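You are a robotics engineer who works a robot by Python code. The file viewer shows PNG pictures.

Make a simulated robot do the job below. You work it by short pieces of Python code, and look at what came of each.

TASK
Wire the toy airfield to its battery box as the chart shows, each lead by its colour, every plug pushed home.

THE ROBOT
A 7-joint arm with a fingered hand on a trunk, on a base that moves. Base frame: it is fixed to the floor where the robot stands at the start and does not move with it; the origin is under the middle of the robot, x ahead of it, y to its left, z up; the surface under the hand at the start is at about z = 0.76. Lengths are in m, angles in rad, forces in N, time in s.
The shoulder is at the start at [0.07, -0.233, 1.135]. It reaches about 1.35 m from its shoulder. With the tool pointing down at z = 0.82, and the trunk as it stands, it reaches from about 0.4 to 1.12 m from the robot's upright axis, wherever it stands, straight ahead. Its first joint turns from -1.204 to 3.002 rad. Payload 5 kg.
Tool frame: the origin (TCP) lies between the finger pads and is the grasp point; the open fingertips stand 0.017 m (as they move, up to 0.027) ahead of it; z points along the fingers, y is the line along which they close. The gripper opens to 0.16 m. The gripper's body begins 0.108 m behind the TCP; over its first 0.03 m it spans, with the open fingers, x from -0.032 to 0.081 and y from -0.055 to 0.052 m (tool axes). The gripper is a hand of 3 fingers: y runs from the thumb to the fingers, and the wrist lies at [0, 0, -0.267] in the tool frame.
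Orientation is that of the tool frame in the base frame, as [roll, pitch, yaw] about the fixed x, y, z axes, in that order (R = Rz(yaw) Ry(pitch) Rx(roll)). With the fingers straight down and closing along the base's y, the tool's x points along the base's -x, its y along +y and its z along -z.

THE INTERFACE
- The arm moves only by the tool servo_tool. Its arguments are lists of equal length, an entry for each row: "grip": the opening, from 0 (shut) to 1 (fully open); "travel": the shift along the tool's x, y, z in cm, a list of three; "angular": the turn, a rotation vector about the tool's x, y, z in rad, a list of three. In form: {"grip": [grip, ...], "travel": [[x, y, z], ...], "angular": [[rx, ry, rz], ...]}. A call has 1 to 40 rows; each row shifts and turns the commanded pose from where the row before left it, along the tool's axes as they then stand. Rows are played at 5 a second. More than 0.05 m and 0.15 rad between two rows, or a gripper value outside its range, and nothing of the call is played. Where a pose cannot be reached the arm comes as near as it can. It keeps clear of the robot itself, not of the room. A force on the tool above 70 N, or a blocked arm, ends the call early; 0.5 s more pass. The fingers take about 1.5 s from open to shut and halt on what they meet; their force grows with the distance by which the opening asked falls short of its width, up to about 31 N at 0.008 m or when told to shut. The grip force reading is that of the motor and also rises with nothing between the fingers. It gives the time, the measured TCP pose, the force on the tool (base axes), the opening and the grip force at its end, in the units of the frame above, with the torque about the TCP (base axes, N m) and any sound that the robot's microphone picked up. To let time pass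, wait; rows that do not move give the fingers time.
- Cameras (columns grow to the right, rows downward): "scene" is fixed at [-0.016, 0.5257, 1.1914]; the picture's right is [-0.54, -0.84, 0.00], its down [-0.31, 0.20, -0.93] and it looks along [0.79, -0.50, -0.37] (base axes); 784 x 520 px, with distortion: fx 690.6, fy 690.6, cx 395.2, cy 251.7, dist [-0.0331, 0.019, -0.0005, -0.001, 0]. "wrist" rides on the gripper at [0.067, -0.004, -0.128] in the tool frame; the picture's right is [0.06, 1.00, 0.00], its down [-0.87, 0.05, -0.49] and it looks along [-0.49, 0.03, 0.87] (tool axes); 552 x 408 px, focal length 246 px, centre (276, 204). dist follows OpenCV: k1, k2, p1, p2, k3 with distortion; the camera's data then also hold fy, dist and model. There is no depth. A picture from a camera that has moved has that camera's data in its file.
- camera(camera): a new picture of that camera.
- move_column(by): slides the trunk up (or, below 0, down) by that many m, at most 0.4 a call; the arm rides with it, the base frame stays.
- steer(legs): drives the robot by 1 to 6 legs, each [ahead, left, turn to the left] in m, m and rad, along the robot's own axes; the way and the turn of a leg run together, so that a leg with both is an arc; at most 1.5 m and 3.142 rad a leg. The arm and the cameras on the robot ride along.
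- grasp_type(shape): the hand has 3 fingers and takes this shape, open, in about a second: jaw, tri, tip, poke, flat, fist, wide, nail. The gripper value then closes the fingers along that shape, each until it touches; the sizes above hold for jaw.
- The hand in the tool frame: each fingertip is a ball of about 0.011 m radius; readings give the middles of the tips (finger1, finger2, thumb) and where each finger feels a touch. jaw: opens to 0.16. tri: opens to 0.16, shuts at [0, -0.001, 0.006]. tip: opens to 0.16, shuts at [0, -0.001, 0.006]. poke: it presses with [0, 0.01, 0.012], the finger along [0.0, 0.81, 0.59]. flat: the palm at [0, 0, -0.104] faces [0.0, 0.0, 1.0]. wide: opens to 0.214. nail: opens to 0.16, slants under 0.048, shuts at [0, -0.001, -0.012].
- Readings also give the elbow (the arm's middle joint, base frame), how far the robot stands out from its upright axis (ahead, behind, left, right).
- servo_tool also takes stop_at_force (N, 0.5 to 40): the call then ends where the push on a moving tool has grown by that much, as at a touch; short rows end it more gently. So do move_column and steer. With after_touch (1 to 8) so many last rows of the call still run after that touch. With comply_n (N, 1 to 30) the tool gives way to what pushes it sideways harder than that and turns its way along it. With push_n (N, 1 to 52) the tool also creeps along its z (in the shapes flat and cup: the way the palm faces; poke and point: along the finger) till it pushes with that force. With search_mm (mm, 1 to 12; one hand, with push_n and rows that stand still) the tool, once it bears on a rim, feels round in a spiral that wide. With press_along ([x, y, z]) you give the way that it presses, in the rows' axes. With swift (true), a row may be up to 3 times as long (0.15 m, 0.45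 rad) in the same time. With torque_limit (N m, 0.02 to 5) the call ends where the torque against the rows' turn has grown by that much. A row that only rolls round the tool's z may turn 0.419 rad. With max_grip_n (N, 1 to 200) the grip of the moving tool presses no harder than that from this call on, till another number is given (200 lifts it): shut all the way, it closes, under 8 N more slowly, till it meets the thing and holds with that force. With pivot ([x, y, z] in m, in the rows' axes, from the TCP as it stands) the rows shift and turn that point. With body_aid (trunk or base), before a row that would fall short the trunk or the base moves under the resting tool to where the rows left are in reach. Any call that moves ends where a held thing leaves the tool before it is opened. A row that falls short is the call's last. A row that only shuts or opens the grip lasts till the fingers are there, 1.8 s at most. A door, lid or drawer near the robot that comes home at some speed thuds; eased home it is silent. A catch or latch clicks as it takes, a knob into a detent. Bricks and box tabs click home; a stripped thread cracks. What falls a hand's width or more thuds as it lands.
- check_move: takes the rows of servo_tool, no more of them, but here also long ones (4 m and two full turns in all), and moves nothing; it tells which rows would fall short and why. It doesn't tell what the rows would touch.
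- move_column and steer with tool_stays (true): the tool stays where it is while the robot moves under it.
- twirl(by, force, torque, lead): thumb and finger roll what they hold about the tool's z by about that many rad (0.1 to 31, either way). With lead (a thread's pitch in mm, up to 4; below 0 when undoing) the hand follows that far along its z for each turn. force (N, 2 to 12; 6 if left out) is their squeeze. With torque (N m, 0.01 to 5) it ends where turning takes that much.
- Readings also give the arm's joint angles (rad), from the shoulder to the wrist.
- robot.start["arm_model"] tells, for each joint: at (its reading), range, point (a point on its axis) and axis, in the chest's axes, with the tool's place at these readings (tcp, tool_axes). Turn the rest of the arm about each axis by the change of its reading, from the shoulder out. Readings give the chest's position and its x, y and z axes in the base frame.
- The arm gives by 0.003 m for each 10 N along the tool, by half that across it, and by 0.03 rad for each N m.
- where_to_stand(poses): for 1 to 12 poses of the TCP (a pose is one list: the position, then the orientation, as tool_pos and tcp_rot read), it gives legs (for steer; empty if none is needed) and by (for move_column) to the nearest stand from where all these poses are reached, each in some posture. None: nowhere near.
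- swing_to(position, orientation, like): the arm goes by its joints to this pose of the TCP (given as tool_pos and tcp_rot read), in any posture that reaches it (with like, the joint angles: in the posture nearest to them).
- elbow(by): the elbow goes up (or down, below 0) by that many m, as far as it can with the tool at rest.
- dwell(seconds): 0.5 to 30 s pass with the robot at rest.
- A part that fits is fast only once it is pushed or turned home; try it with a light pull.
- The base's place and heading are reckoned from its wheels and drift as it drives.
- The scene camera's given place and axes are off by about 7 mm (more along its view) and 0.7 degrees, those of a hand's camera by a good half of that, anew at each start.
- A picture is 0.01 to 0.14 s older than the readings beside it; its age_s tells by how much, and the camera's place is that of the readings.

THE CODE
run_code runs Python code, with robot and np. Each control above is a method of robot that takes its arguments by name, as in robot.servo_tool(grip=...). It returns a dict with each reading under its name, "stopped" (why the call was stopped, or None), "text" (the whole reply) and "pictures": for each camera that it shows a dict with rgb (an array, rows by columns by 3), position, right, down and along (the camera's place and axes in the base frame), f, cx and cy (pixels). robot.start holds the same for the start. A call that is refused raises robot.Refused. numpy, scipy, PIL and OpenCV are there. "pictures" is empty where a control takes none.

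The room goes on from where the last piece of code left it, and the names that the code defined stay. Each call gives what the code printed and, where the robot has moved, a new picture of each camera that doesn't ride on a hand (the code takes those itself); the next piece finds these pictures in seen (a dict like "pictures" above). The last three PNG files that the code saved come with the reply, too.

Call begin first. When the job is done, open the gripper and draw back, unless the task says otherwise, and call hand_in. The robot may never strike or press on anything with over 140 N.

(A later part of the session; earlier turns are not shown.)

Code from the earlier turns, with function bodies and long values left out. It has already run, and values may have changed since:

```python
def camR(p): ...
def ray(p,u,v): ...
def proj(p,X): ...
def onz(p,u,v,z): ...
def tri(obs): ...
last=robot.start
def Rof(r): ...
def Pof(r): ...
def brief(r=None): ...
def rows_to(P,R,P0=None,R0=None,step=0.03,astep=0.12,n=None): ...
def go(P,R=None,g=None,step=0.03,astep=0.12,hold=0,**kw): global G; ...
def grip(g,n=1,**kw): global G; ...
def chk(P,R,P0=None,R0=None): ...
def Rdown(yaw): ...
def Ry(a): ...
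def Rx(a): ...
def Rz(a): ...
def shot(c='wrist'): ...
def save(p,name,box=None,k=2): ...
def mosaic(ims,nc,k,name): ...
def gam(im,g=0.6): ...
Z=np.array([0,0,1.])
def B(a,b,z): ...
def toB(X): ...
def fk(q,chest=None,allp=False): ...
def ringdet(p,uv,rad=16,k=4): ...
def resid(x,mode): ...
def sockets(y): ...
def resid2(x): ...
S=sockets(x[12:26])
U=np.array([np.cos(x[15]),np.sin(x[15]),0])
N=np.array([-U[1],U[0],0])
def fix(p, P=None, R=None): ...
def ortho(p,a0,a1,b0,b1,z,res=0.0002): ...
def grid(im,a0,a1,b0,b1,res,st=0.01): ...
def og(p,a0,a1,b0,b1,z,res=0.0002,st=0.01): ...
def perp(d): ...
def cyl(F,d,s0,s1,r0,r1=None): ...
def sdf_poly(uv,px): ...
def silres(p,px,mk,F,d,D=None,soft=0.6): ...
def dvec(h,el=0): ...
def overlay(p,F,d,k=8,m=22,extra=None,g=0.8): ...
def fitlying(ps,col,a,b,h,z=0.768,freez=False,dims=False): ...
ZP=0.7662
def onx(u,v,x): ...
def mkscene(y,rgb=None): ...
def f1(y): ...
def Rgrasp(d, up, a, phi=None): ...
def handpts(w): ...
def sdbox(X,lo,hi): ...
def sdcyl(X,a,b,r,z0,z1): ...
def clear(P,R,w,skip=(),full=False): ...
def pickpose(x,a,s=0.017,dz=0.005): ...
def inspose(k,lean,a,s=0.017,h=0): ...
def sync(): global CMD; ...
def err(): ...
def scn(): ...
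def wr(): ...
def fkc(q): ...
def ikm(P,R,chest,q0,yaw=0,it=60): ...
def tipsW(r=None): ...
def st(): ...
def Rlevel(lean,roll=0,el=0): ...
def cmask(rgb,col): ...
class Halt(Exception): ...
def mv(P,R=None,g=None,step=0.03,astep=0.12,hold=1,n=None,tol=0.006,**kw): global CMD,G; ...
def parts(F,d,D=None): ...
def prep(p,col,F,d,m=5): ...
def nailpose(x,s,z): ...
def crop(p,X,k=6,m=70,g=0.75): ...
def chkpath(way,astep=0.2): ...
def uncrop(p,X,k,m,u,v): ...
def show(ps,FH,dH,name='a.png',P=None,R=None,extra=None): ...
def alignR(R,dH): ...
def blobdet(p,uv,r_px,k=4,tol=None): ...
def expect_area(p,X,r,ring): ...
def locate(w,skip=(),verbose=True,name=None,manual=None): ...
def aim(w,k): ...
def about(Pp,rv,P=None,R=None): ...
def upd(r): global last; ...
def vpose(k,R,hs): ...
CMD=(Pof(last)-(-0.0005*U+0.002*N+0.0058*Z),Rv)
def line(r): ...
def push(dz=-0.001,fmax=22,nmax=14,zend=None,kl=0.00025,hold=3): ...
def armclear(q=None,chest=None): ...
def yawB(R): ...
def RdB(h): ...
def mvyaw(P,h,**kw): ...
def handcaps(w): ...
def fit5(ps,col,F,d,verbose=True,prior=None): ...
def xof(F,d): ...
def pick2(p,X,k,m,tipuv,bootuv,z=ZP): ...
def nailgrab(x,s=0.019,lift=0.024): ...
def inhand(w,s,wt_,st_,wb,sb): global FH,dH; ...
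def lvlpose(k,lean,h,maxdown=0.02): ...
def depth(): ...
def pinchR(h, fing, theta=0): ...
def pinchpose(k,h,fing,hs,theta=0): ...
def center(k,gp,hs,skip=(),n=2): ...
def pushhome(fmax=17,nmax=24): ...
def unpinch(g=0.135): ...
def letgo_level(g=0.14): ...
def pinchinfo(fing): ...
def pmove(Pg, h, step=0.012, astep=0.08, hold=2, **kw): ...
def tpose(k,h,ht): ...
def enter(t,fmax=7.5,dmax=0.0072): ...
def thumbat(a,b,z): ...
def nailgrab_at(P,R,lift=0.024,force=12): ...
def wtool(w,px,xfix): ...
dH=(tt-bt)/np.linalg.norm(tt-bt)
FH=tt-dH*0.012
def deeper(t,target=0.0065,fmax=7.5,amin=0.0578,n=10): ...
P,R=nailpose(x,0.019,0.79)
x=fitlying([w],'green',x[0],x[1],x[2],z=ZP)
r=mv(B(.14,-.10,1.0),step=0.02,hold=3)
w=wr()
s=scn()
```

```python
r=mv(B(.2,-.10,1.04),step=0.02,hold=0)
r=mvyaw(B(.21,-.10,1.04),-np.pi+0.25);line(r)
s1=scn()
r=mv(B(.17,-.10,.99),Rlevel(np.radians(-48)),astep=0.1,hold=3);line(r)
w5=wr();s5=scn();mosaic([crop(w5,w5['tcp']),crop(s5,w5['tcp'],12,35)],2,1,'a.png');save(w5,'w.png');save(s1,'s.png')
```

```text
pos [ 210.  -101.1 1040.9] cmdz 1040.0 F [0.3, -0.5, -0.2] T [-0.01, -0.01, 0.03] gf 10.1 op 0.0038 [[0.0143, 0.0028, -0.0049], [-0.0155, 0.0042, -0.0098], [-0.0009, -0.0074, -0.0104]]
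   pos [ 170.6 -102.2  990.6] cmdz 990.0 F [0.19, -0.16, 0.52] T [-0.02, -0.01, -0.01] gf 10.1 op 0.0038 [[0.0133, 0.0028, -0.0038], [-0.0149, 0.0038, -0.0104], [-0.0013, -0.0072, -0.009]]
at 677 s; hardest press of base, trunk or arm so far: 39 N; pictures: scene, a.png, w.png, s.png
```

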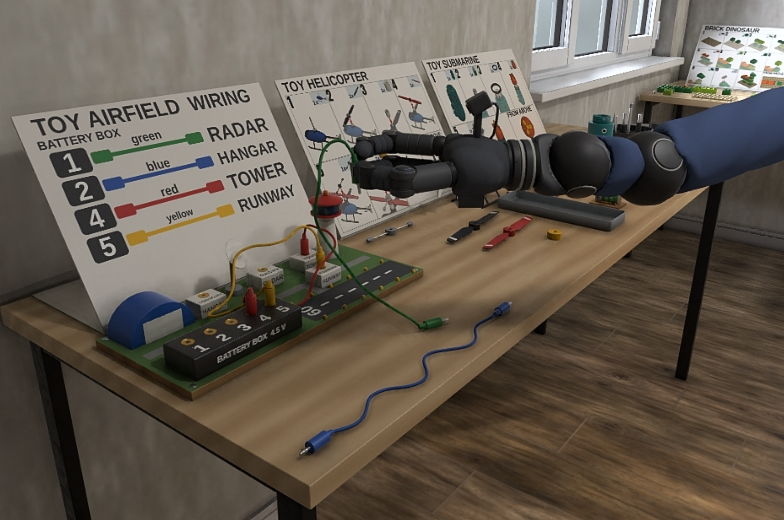

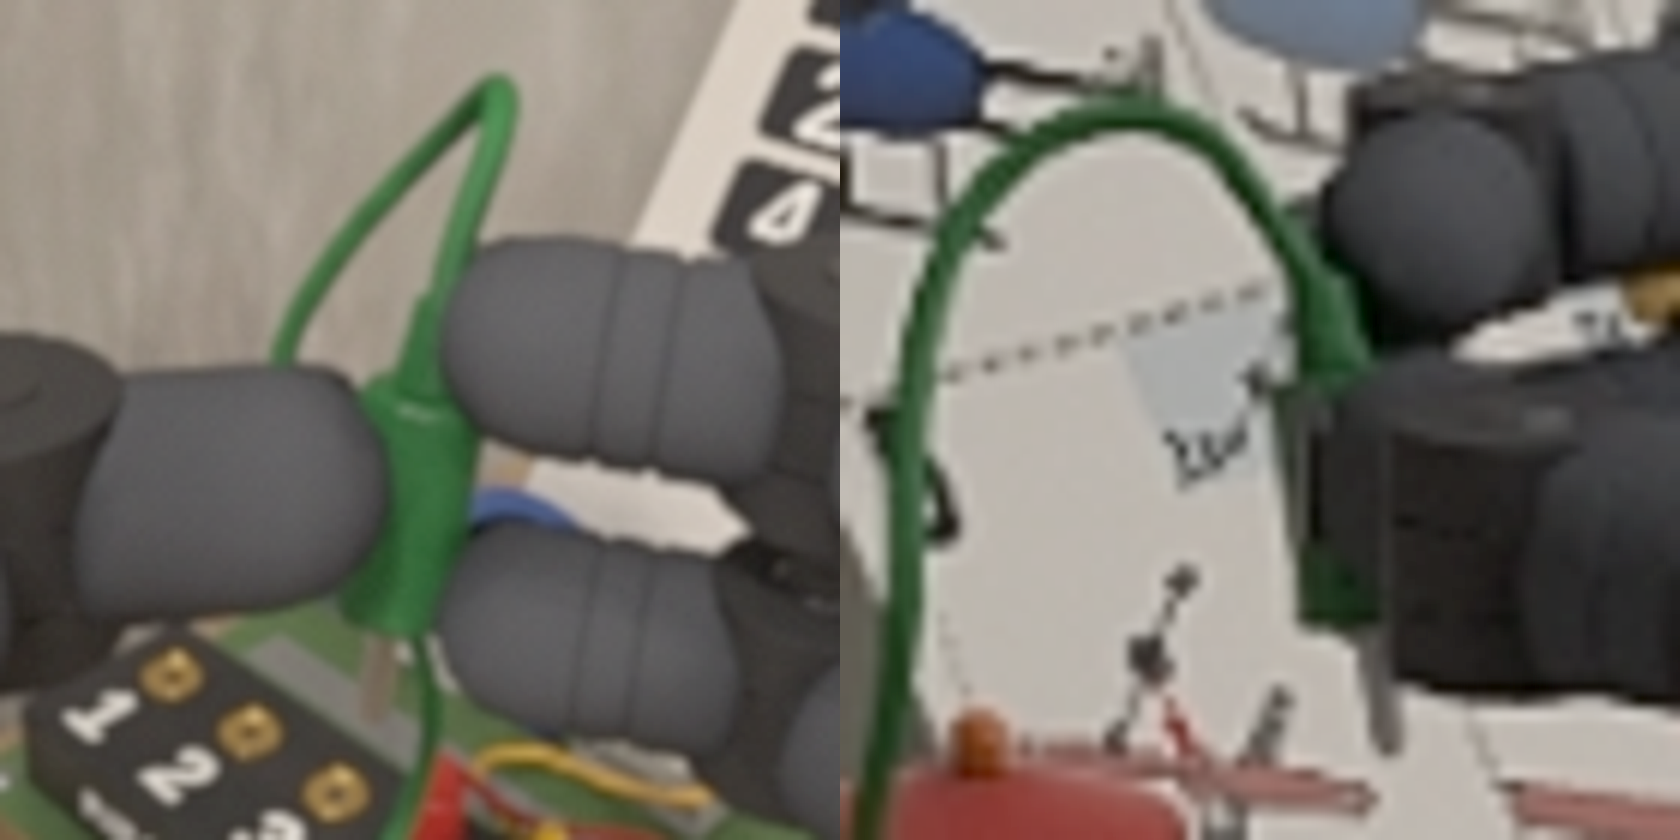

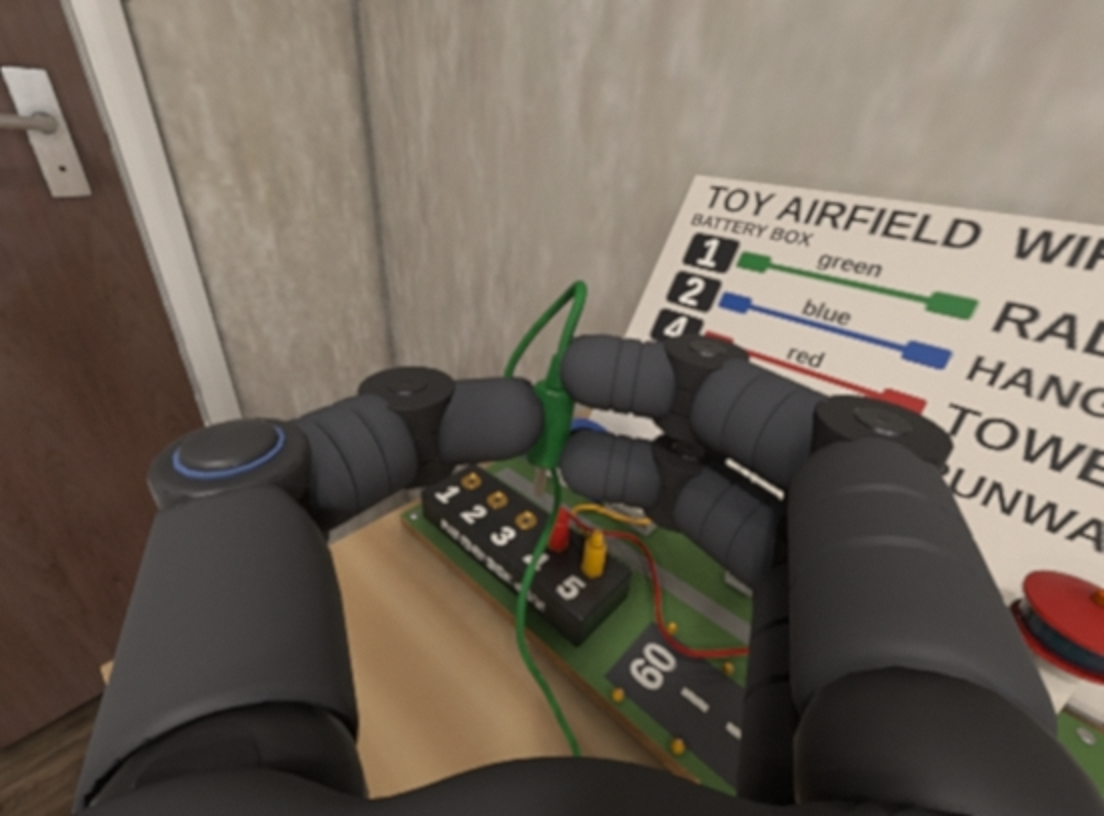

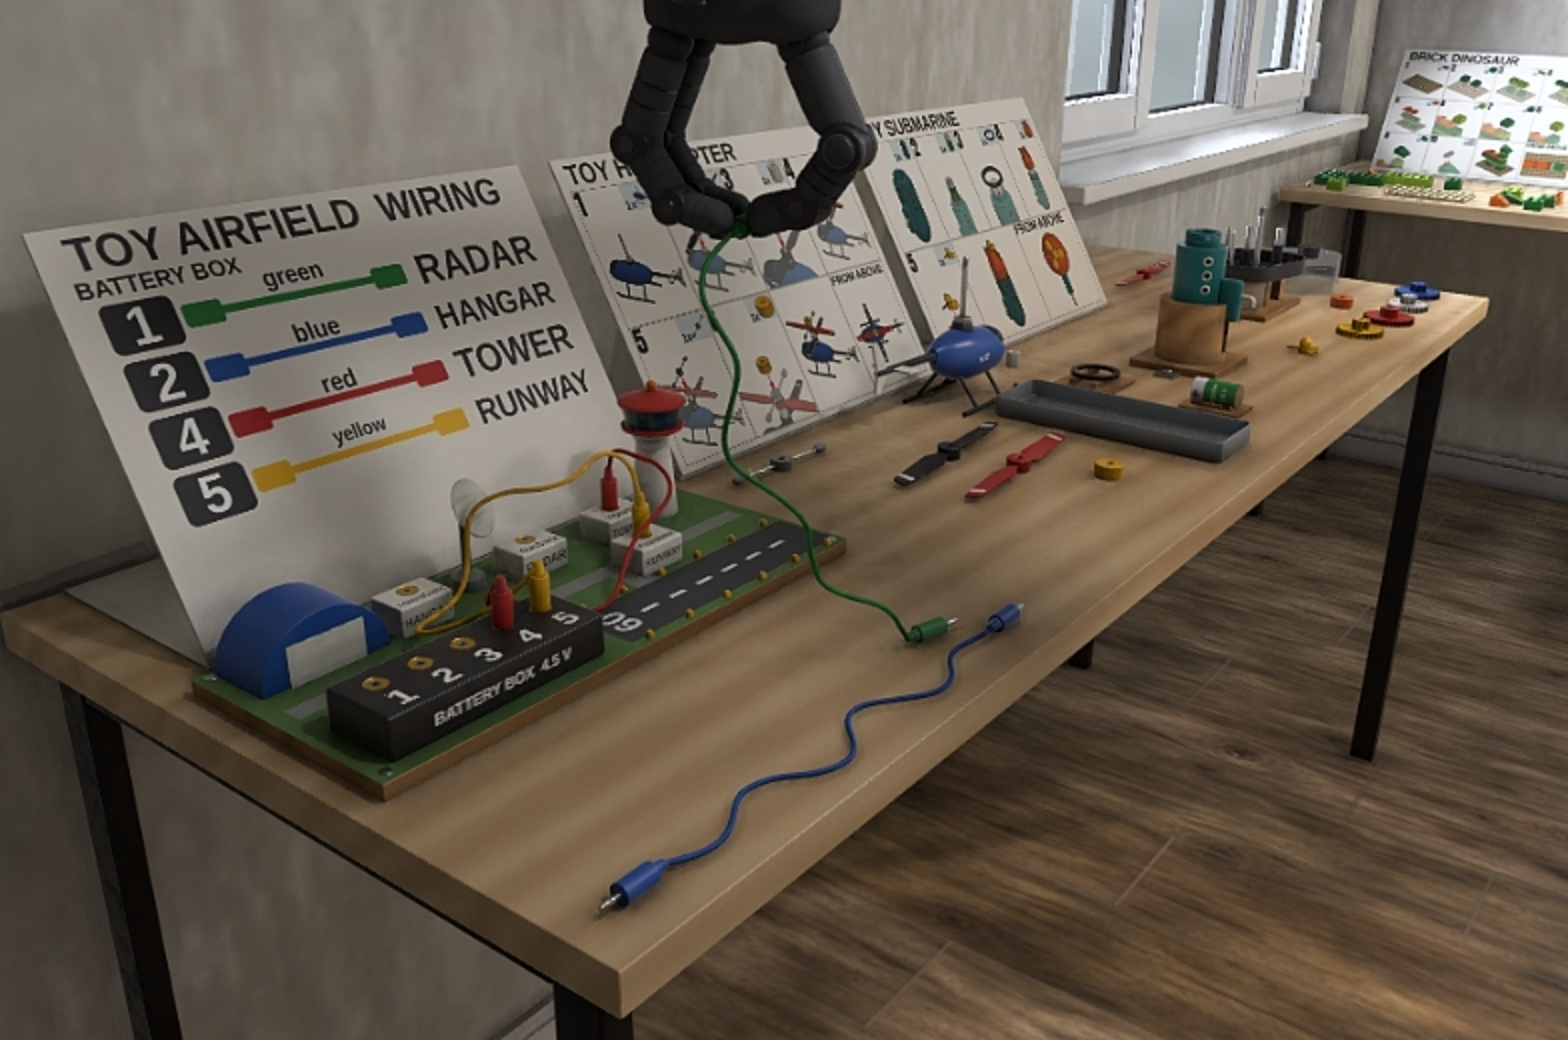

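```python
inhand(w5,s5,(373,704),(545,735),(430,305),(482,282))
K='1'
show([w5,s5],FH,dH,extra=[S[K]])
for lean in (-90,-95,-100):
    for md in (0.02,0.06,0.1):
        P,R=lvlpose(K,lean,-0.006,md);print(lean,md,clear(P,R,0.005))
print(chkpath([(B(.08,-.07,.93),Rlevel(np.radians(-80))),lvlpose(K,-100,0.05),lvlpose(K,-100,-0.007)]))
```

```text
[-0.0285 -0.0041 -0.0104] [0.0003 0.0003] [ 0.0152 -0.0009 -0.0052] [0.0002 0.0002] 0.04417366203270907
dH [-0.9904 -0.0725 -0.1174] FH [-0.0166 -0.0032 -0.009 ]
-90 0.02 {'bat': (1.2, 4), 'table': (17.5, 11), 'board': (30.0, 5), 'plug4': (34.9, 4)}
-90 0.06 {'bat': (0.4, 4), 'table': (7.7, 11), 'board': (27.9, 5), 'plug4': (35.3, 4)}
-90 0.1 {'table': (-2.2, 11), 'bat': (-1.0, 4), 'board': (25.9, 5), 'plug4': (35.5, 4)}
-95 0.02 {'bat': (1.2, 4), 'table': (17.5, 11), 'board': (30.3, 5), 'plug4': (39.2, 4)}
-95 0.06 {'bat': (0.5, 4), 'table': (7.7, 11), 'board': (28.5, 5), 'plug4': (39.6, 4)}
-95 0.1 {'table': (-2.2, 11), 'bat': (-0.7, 4), 'board': (26.7, 5), 'plug4': (39.9, 4)}
-100 0.02 {'bat': (1.2, 4), 'table': (17.5, 11), 'board': (30.9, 5), 'plug4': (42.8, 4)}
-100 0.06 {'bat': (0.5, 4), 'table': (7.7, 11), 'board': (29.2, 5), 'plug4': (43.2, 4)}
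-100 0.1 {'table': (-2.2, 11), 'bat': (-0.6, 4), 'board': (27.5, 5), 'plug4': (43.5, 4)}
(6, 'every row is in reach')
at 679 s; hardest press of base, trunk or arm so far: 39 N; pictures: scene, a.png
```

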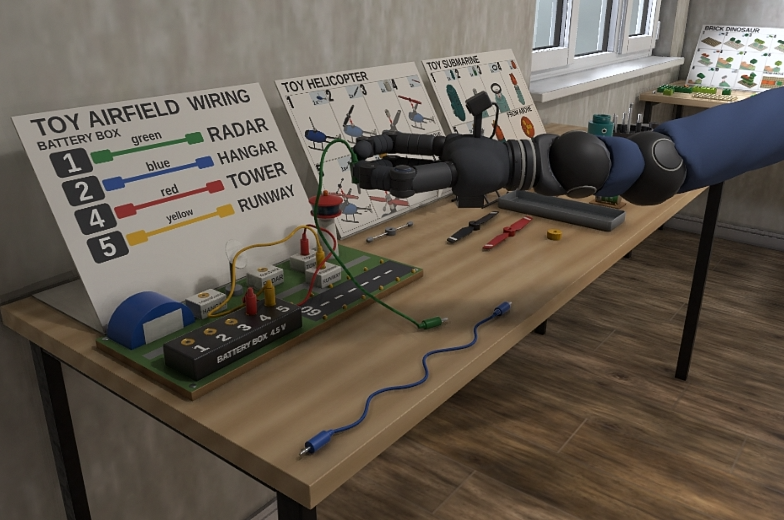

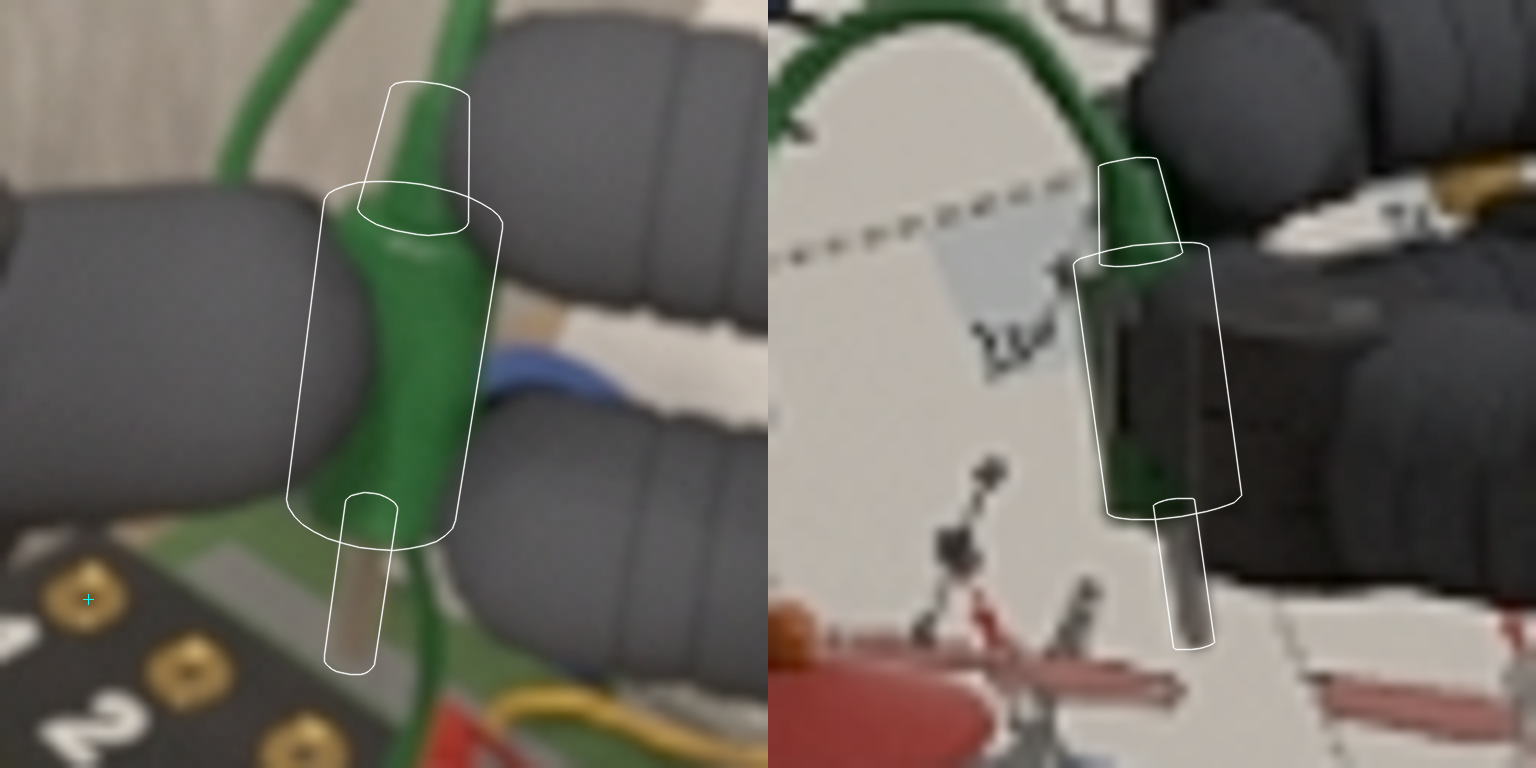

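```python
r=mv(B(.06,-.08,.94),Rlevel(np.radians(-82)),astep=0.08,step=0.015,hold=0);line(r)
P1,R1=lvlpose(K,-97,0.05)
r=mv(P1+U*(-0.0)-N*0.03,R1,astep=0.08,step=0.012,hold=0);line(r)
r=mv(P1,R1,step=0.01,hold=3);line(r);print(armclear())
w=wr();s=scn();q=locate(w);t=aim(q,K);show([q,s],FH,dH,extra=[S[K]]);save(w,'w.png');save(s,'s.png')
```

```text
pos [ 60.8 -80.5 939.5] cmdz 940.0 F [0.4, -0.3, 0.5] T [-0.03, 0.0, -0.02] gf 10.2 op 0.0039 [[0.0127, 0.0034, -0.0032], [-0.0148, 0.0038, -0.01], [-0.0025, -0.0072, -0.0087]]
   pos [  2.5 -23.9 882.9] cmdz 883.4 F [0.4, 0.1, 0.3] T [-0.01, -0.03, 0.01] gf 9.9 op 0.0039 [[0.0127, 0.003, -0.0027], [-0.0156, 0.0039, -0.0087], [-0.0015, -0.0071, -0.0091]]
   pos [  2.7   7.8 884.3] cmdz 883.4 F [0.33, -0.1, -0.3] T [-0.01, 0.02, 0.01] gf 9.9 op 0.0039 [[0.0127, 0.0023, -0.0023], [-0.015, 0.0047, -0.0093], [-0.0016, -0.0072, -0.0086]]
([np.float64(0.1306), np.float64(0.1161), np.float64(0.1204)], array([-0.039, -0.346,  0.843]), array([-0.031, -0.26 ,  0.88 ]))
   locate d(a,b,z)mm [ 1.2 -0.3  0.4] rot [-0.0009 -0.0008  0.0003] [('1', 1.27, [0.1, 0.1]), ('2', 1.28, [-0.0, -0.1]), ('3', 1.36, [-0.1, -0.0]), ('L10', np.float64(1.16), [0.4, 0.0]), ('L21', np.float64(1.31), [-0.2, 0.2]), ('L31', np.float64(0.9), [-0.1, 0.2])]
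   tip-socket (a,b,z) mm [ 0.3 -0.8 50.6] tilt [-0.012 -0.094]
at 686 s; hardest press of base, trunk or arm so far: 39 N; pictures: scene, a.png, w.png, s.png
```

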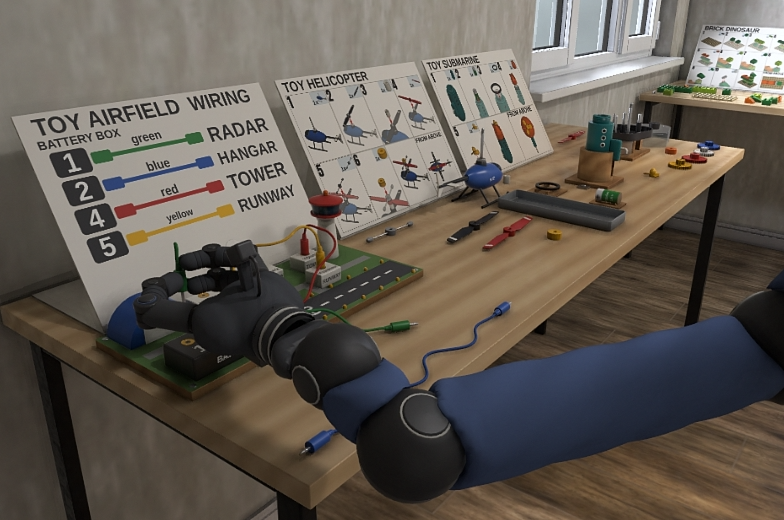

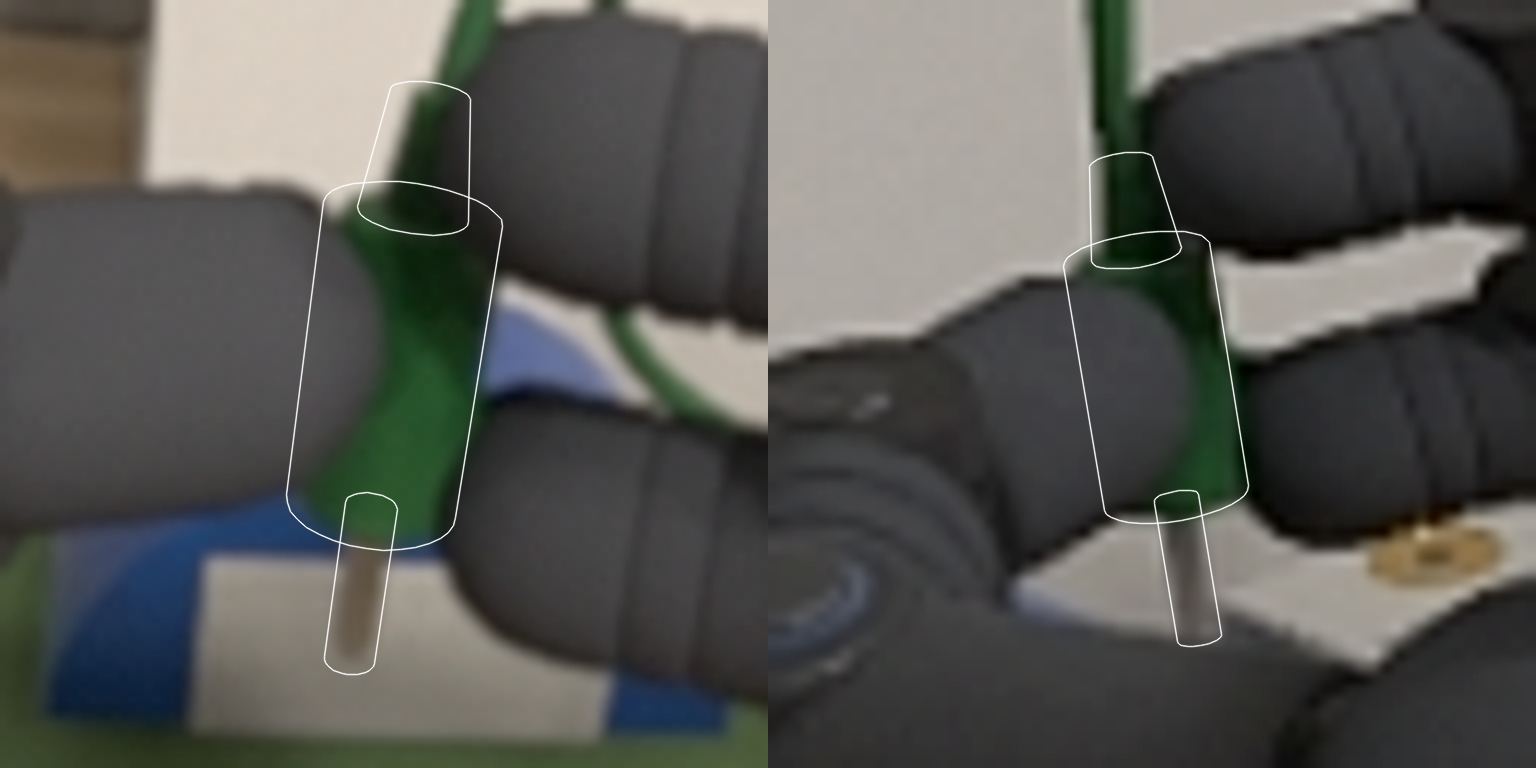

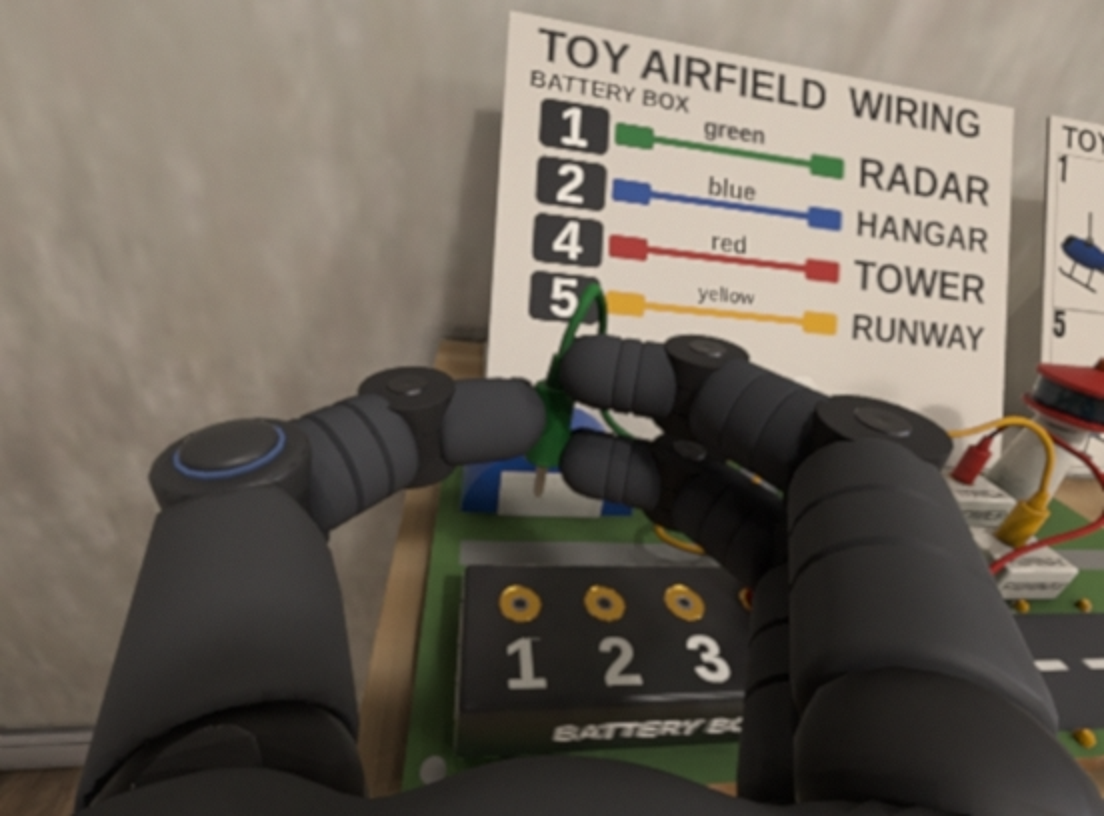

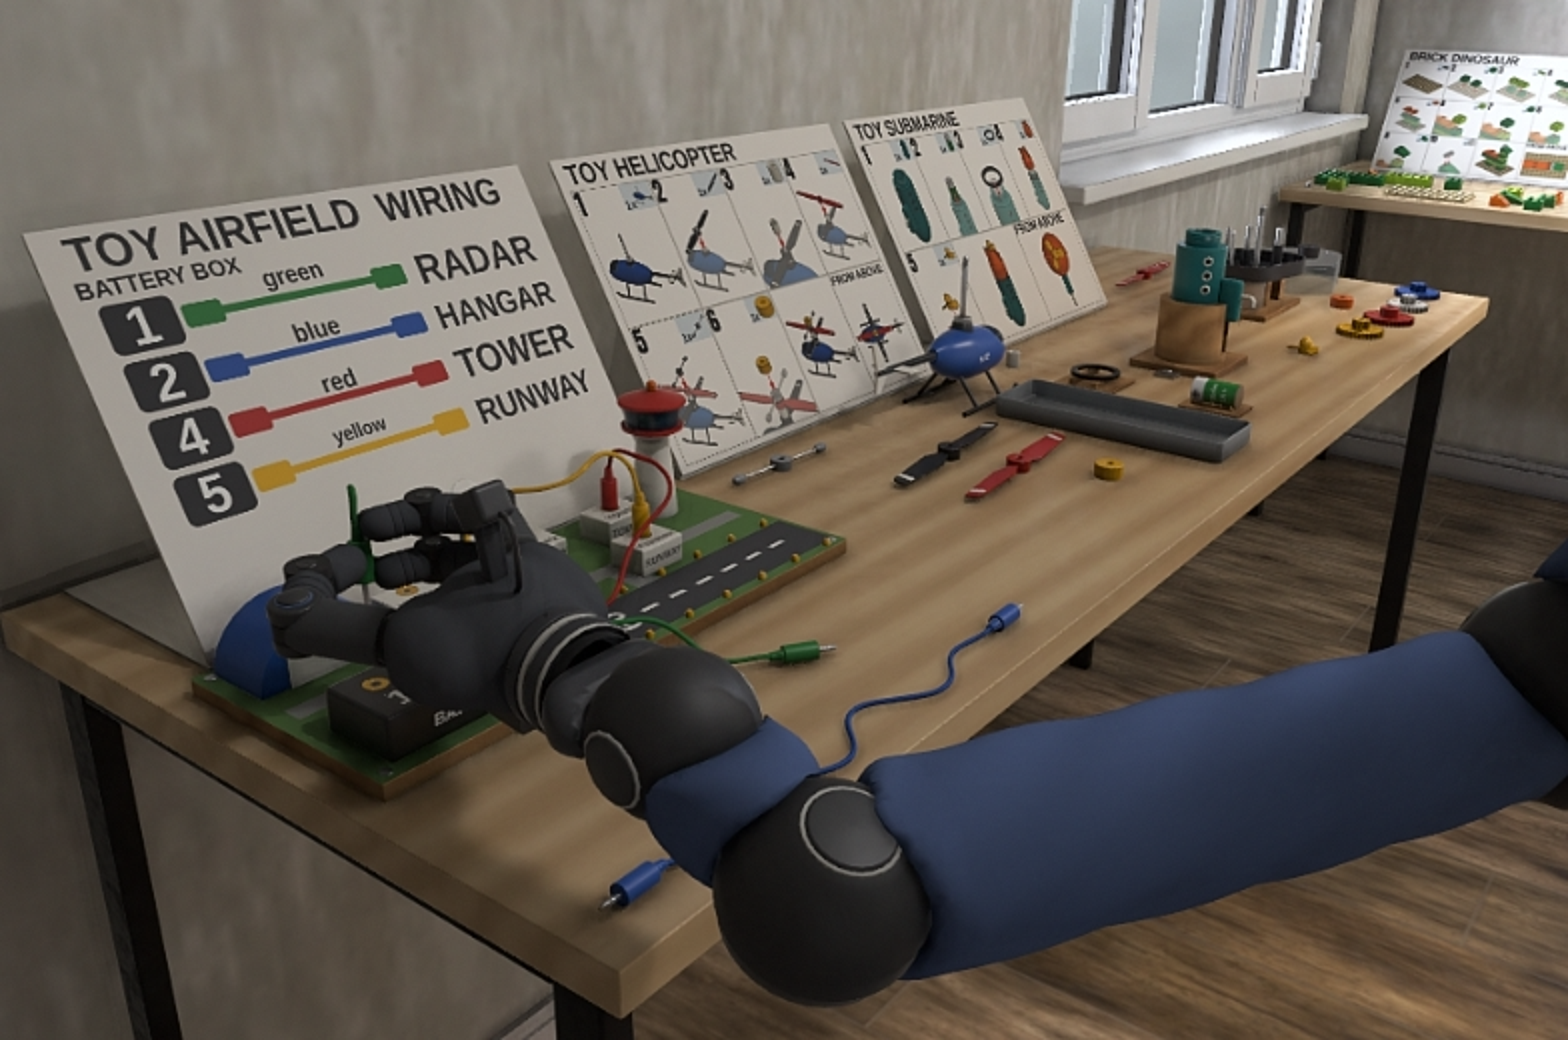

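```python
P1,R1=lvlpose(K,-97,0.02)
r=mv(P1,R1,step=0.008,hold=1,stop_at_force=4);line(r)
P1,R1=lvlpose(K,-97,0.007)
r=mv(P1,R1,step=0.003,hold=3,stop_at_force=4);line(r);print(armclear())
w=wr();s=scn();q=locate(w);t=aim(q,K);show([q,s],FH,dH,extra=[S[K]]);save(w,'w.png')
```

```text
pos [  4.6   6.4 852.8] cmdz 853.4 F [0.7, -0.8, 0.4] T [0.01, 0.01, 0.03] gf 10.1 op 0.0039 [[0.0132, 0.0026, -0.0037], [-0.0152, 0.0036, -0.0088], [-0.0024, -0.0068, -0.0085]]
   pos [  2.4   6.3 839.9] cmdz 840.4 F [-0.07, 0.38, -0.2] T [-0.01, 0.03, 0.02] gf 10.1 op 0.0039 [[0.0127, 0.0036, -0.003], [-0.0149, 0.0043, -0.0093], [-0.0019, -0.0072, -0.0082]]
([np.float64(0.113), np.float64(0.0781), np.float64(0.0779)], array([-0.037, -0.349,  0.804]), array([-0.032, -0.261,  0.837]))
   locate d(a,b,z)mm [0.9 0.1 1.5] rot [-0.0002 -0.0003  0.0015] [('1', 1.25, [-0.2, 0.2]), ('2', 0.93, [0.3, -0.9]), ('L00', np.float64(1.01), [-0.0, 0.2]), ('L21', np.float64(1.04), [-0.2, 0.2])]
   tip-socket (a,b,z) mm [-0.4 -2.4  8.2] tilt [-0.013 -0.095]
at 690 s; hardest press of base, trunk or arm so far: 39 N; pictures: scene, a.png, w.png
```

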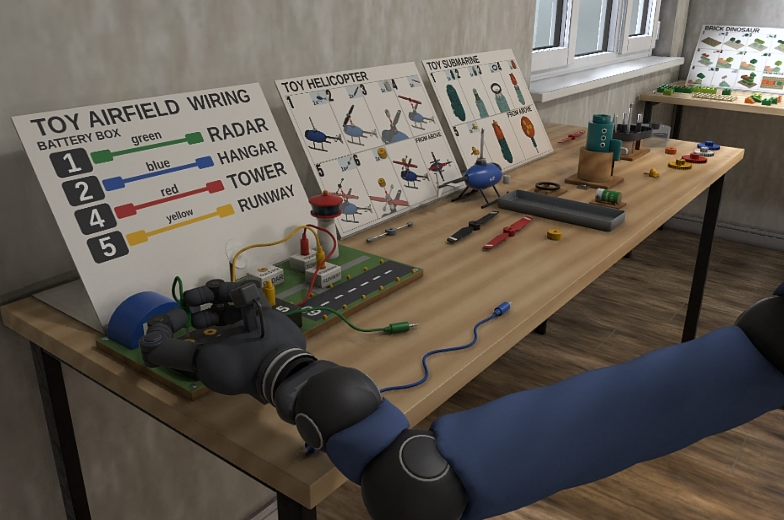

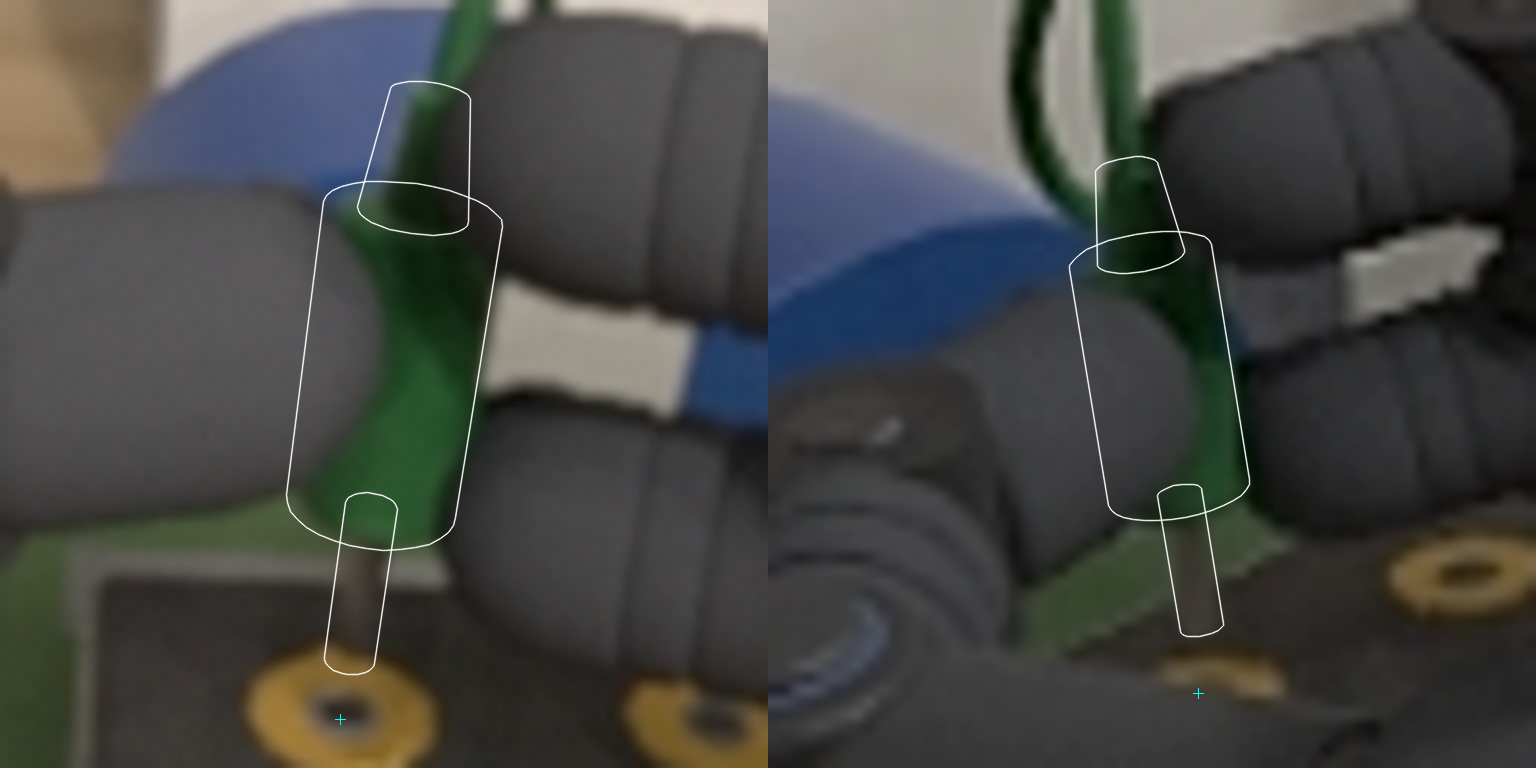

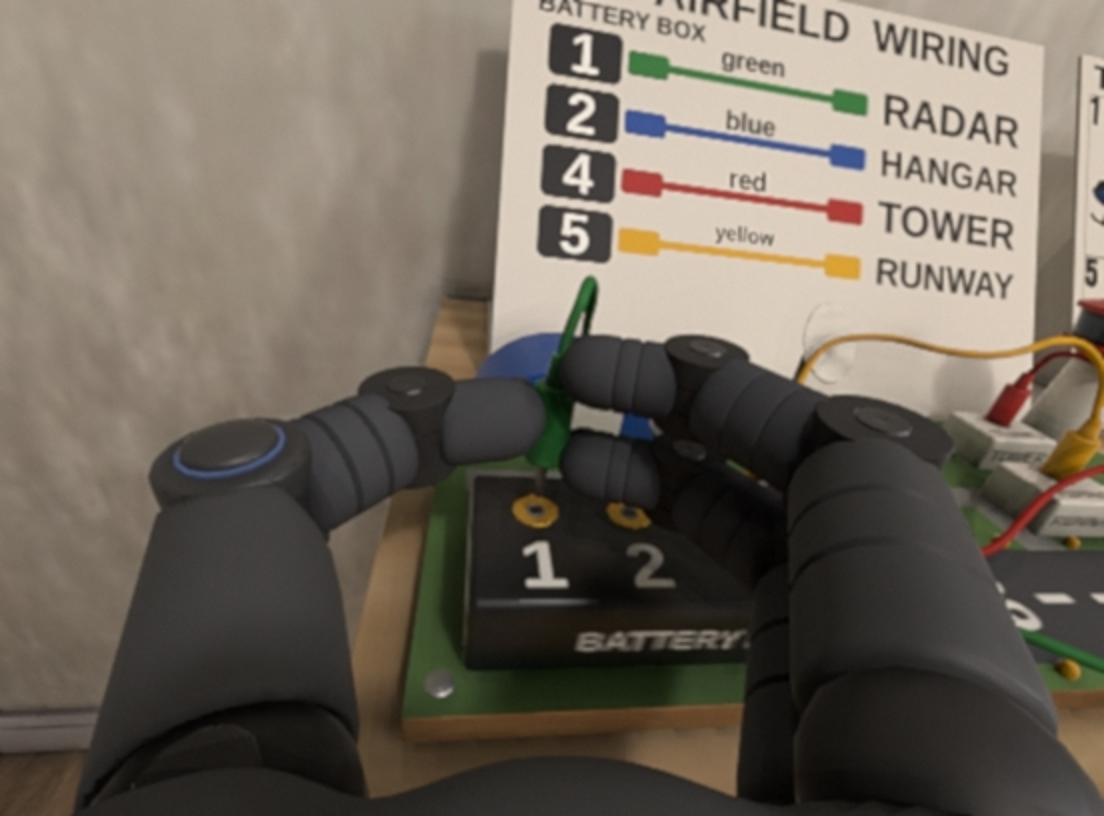

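```python
q=locate(w,skip=['2']);t=aim(q,K)
mv(CMD[0]-t+Z*0.0025,step=0.002,hold=3)
w=wr();s=scn();q=locate(w,skip=['2']);t=aim(q,K);show([q,s],FH,dH,extra=[S[K]])
```

```text
locate d(a,b,z)mm [0.8 0.1 1.2] rot [-0.0004 -0.0004  0.0007] [('1', 1.25, [0.0, -0.1]), ('L00', np.float64(1.01), [0.1, 0.1]), ('L21', np.float64(1.04), [-0.2, 0.1])]
   tip-socket (a,b,z) mm [-0.5 -2.4  7.9] tilt [-0.012 -0.095]
   locate d(a,b,z)mm [1.3 0.6 1.3] rot [ 0.0001 -0.0002  0.0005] [('1', 1.18, [0.1, -0.1]), ('L00', np.float64(0.96), [0.2, 0.2]), ('L11', np.float64(1.42), [-1.4, -0.6]), ('L21', np.float64(0.99), [0.2, 0.4])]
   tip-socket (a,b,z) mm [0.9 0.3 2.8] tilt [-0.012 -0.095]
at 694 s; hardest press of base, trunk or arm so far: 39 N; pictures: scene, a.png
```

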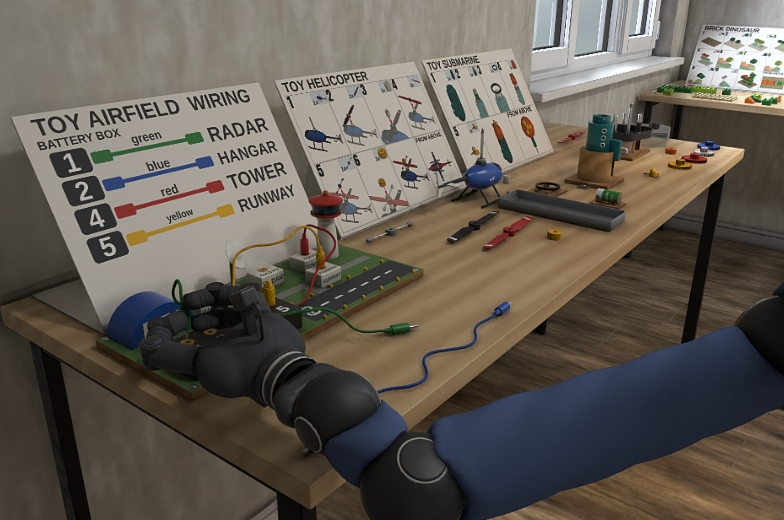

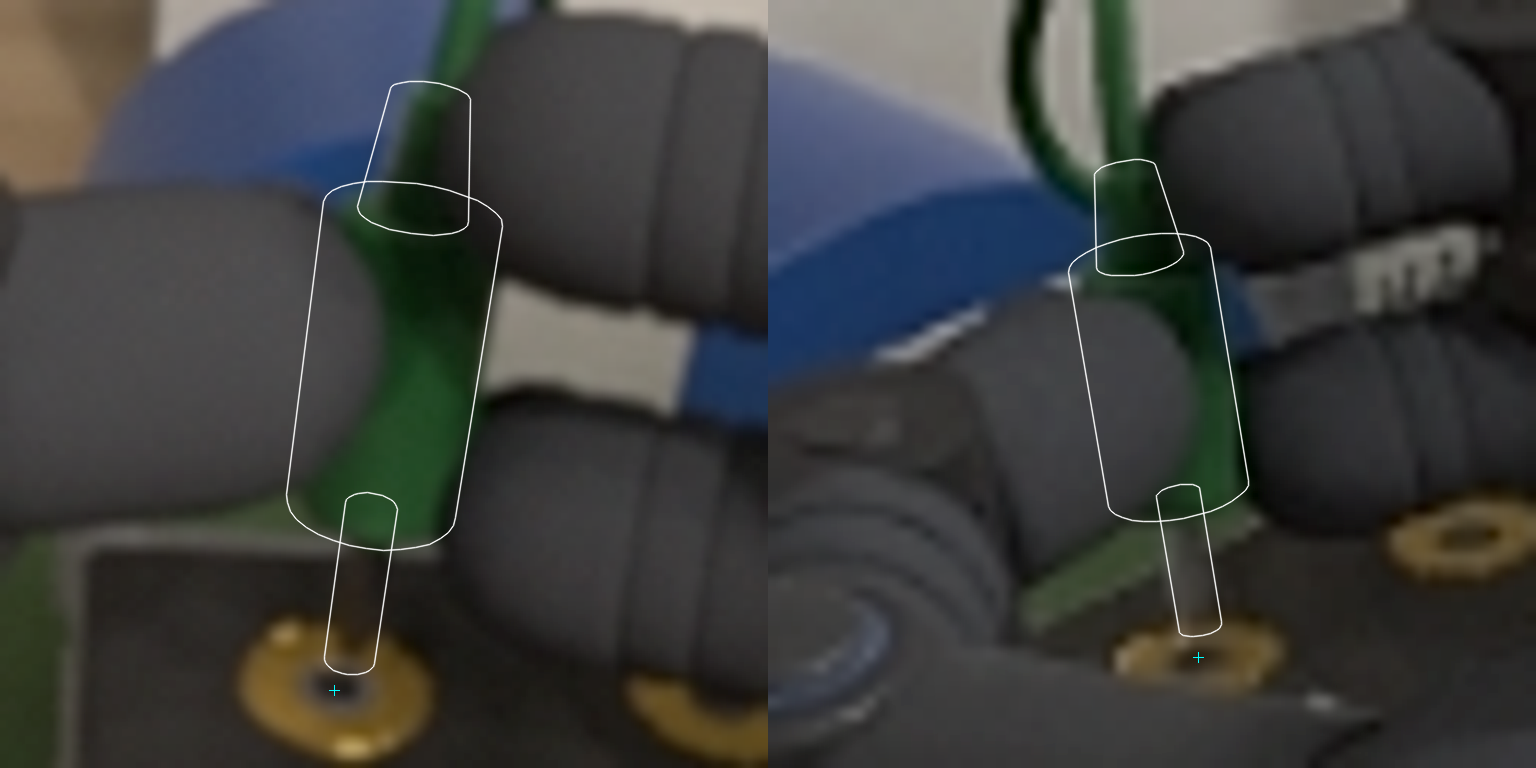

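```python
def feed(t,target=0.006,fmax=6.5,amin=0.058,fearly=3.5):
    z0=CMD[0][2]-t[2]   # commanded z at zero depth
    mv(CMD[0]-t*[0.8,0.8,0],n=1,hold=1)
    for i in range(18):
        F=np.array(last.get('mean force',[0,0,0]));lat=F*[1,1,0]*0.00025*(np.linalg.norm(F[:2])>0.9)
        r=mv(CMD[0]-Z*0.001+np.clip(lat,-0.0007,0.0007),n=1,hold=3,tol=0.012);Fz=r['mean force'][2];dp=z0-CMD[0][2]-max(Fz,0)*0.0004
        print('   depth',round(dp*1000,1),'F',r['mean force'],'gf',r['gripper_force'],'arm',armclear()[0][1])
        if Fz>(fmax if dp>0.002 else fearly) or dp>target or armclear()[0][1]<amin: break
feed(t,0.0058)
w=wr();s=scn();q=locate(w,skip=[K,'2']);t=aim(q,K);show([q,s],FH,dH,extra=[S[K]]);line(last)
```

```text
depth -1.8 F [0.15, -0.07, -0.43] gf 9.7 arm 0.0711
   depth -0.8 F [0.15, 0.16, -0.4] gf 10.5 arm 0.07
   depth -0.4 F [-0.37, -0.12, 1.31] gf 9.7 arm 0.0698
   depth -0.1 F [-0.95, -0.96, 3.2] gf 10.3 arm 0.0676
   depth 1.3 F [-1.06, -0.62, 2.26] gf 9.6 arm 0.0677
   depth 1.9 F [-1.89, 0.4, 3.11] gf 10.6 arm 0.0675
   depth 2.3 F [-1.27, -0.67, 4.67] gf 9.8 arm 0.0667
   depth 3.2 F [-1.16, -0.6, 4.78] gf 9.9 arm 0.0662
   depth 3.9 F [-0.52, 0.29, 5.58] gf 9.9 arm 0.0663
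   depth 4.3 F [-1.09, -0.34, 7.18] gf 10.0 arm 0.0652
   locate d(a,b,z)mm [-0.2 -0.1 -0.6] rot [-0.0001 -0.0001  0.0004] [('L11', np.float64(1.29), [-0.0, 0.1])]
   tip-socket (a,b,z) mm [-1.6 -0.4 -6.1] tilt [-0.013 -0.094]
   pos [  2.7   9.3 828.4] cmdz 825.0 F [-1.09, -0.34, 7.18] T [0.02, 0.05, -0.01] gf 10.0 op 0.0035 [[0.0113, 0.0026, -0.0031], [-0.0158, 0.0042, -0.0098], [-0.0025, -0.0068, -0.0079]]
at 707 s; hardest press of base, trunk or arm so far: 39 N; pictures: scene, a.png
```

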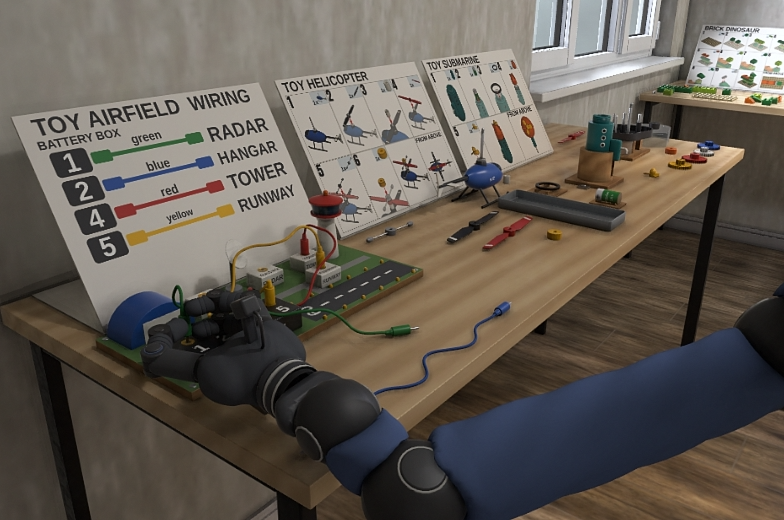

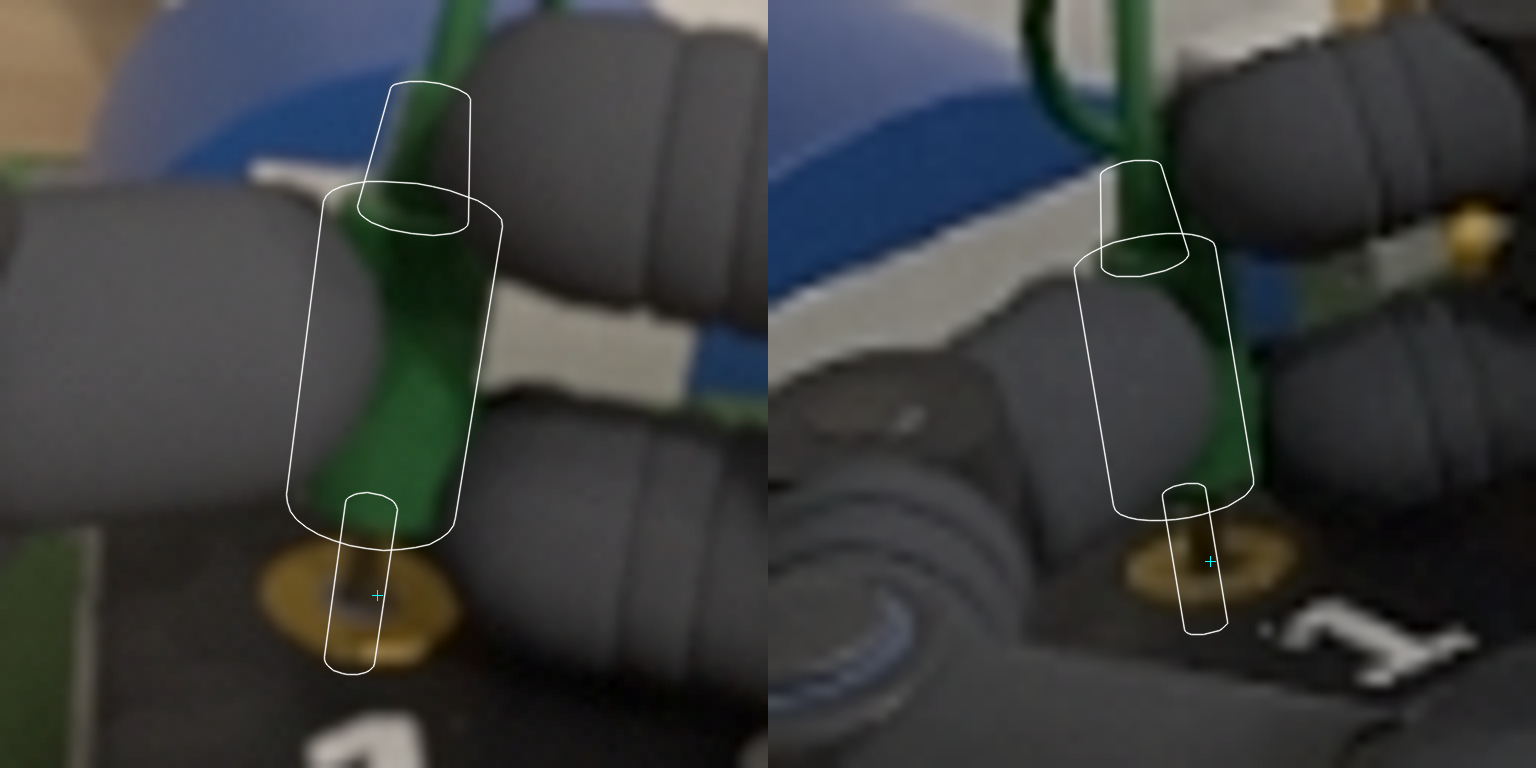

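```python
r=mv(CMD[0]-N*0.001,n=1,hold=3,tol=0.012);line(r)
r=mv(CMD[0]-N*0.0005-Z*0.0008,n=1,hold=3,tol=0.012);line(r)
w=wr();s=scn();mosaic([crop(w,S[K]+Z*0.015,10,42),crop(s,S[K]+Z*0.015,14,30)],2,1,'a.png')
```

```text
pos [  2.9   8.8 828.5] cmdz 825.0 F [-0.37, 0.17, 5.95] T [0.0, 0.06, -0.03] gf 9.8 op 0.0035 [[0.0121, 0.0035, -0.0027], [-0.0153, 0.003, -0.0082], [-0.0024, -0.0066, -0.0074]]
   pos [  3.4   6.7 827.6] cmdz 824.2 F [-0.64, -0.2, 5.93] T [-0.01, 0.06, 0.01] gf 9.6 op 0.0032 [[0.0119, 0.0031, -0.0029], [-0.0146, 0.0046, -0.0086], [-0.0019, -0.0071, -0.0079]]
at 708 s; hardest press of base, trunk or arm so far: 39 N; pictures: scene, a.png
```

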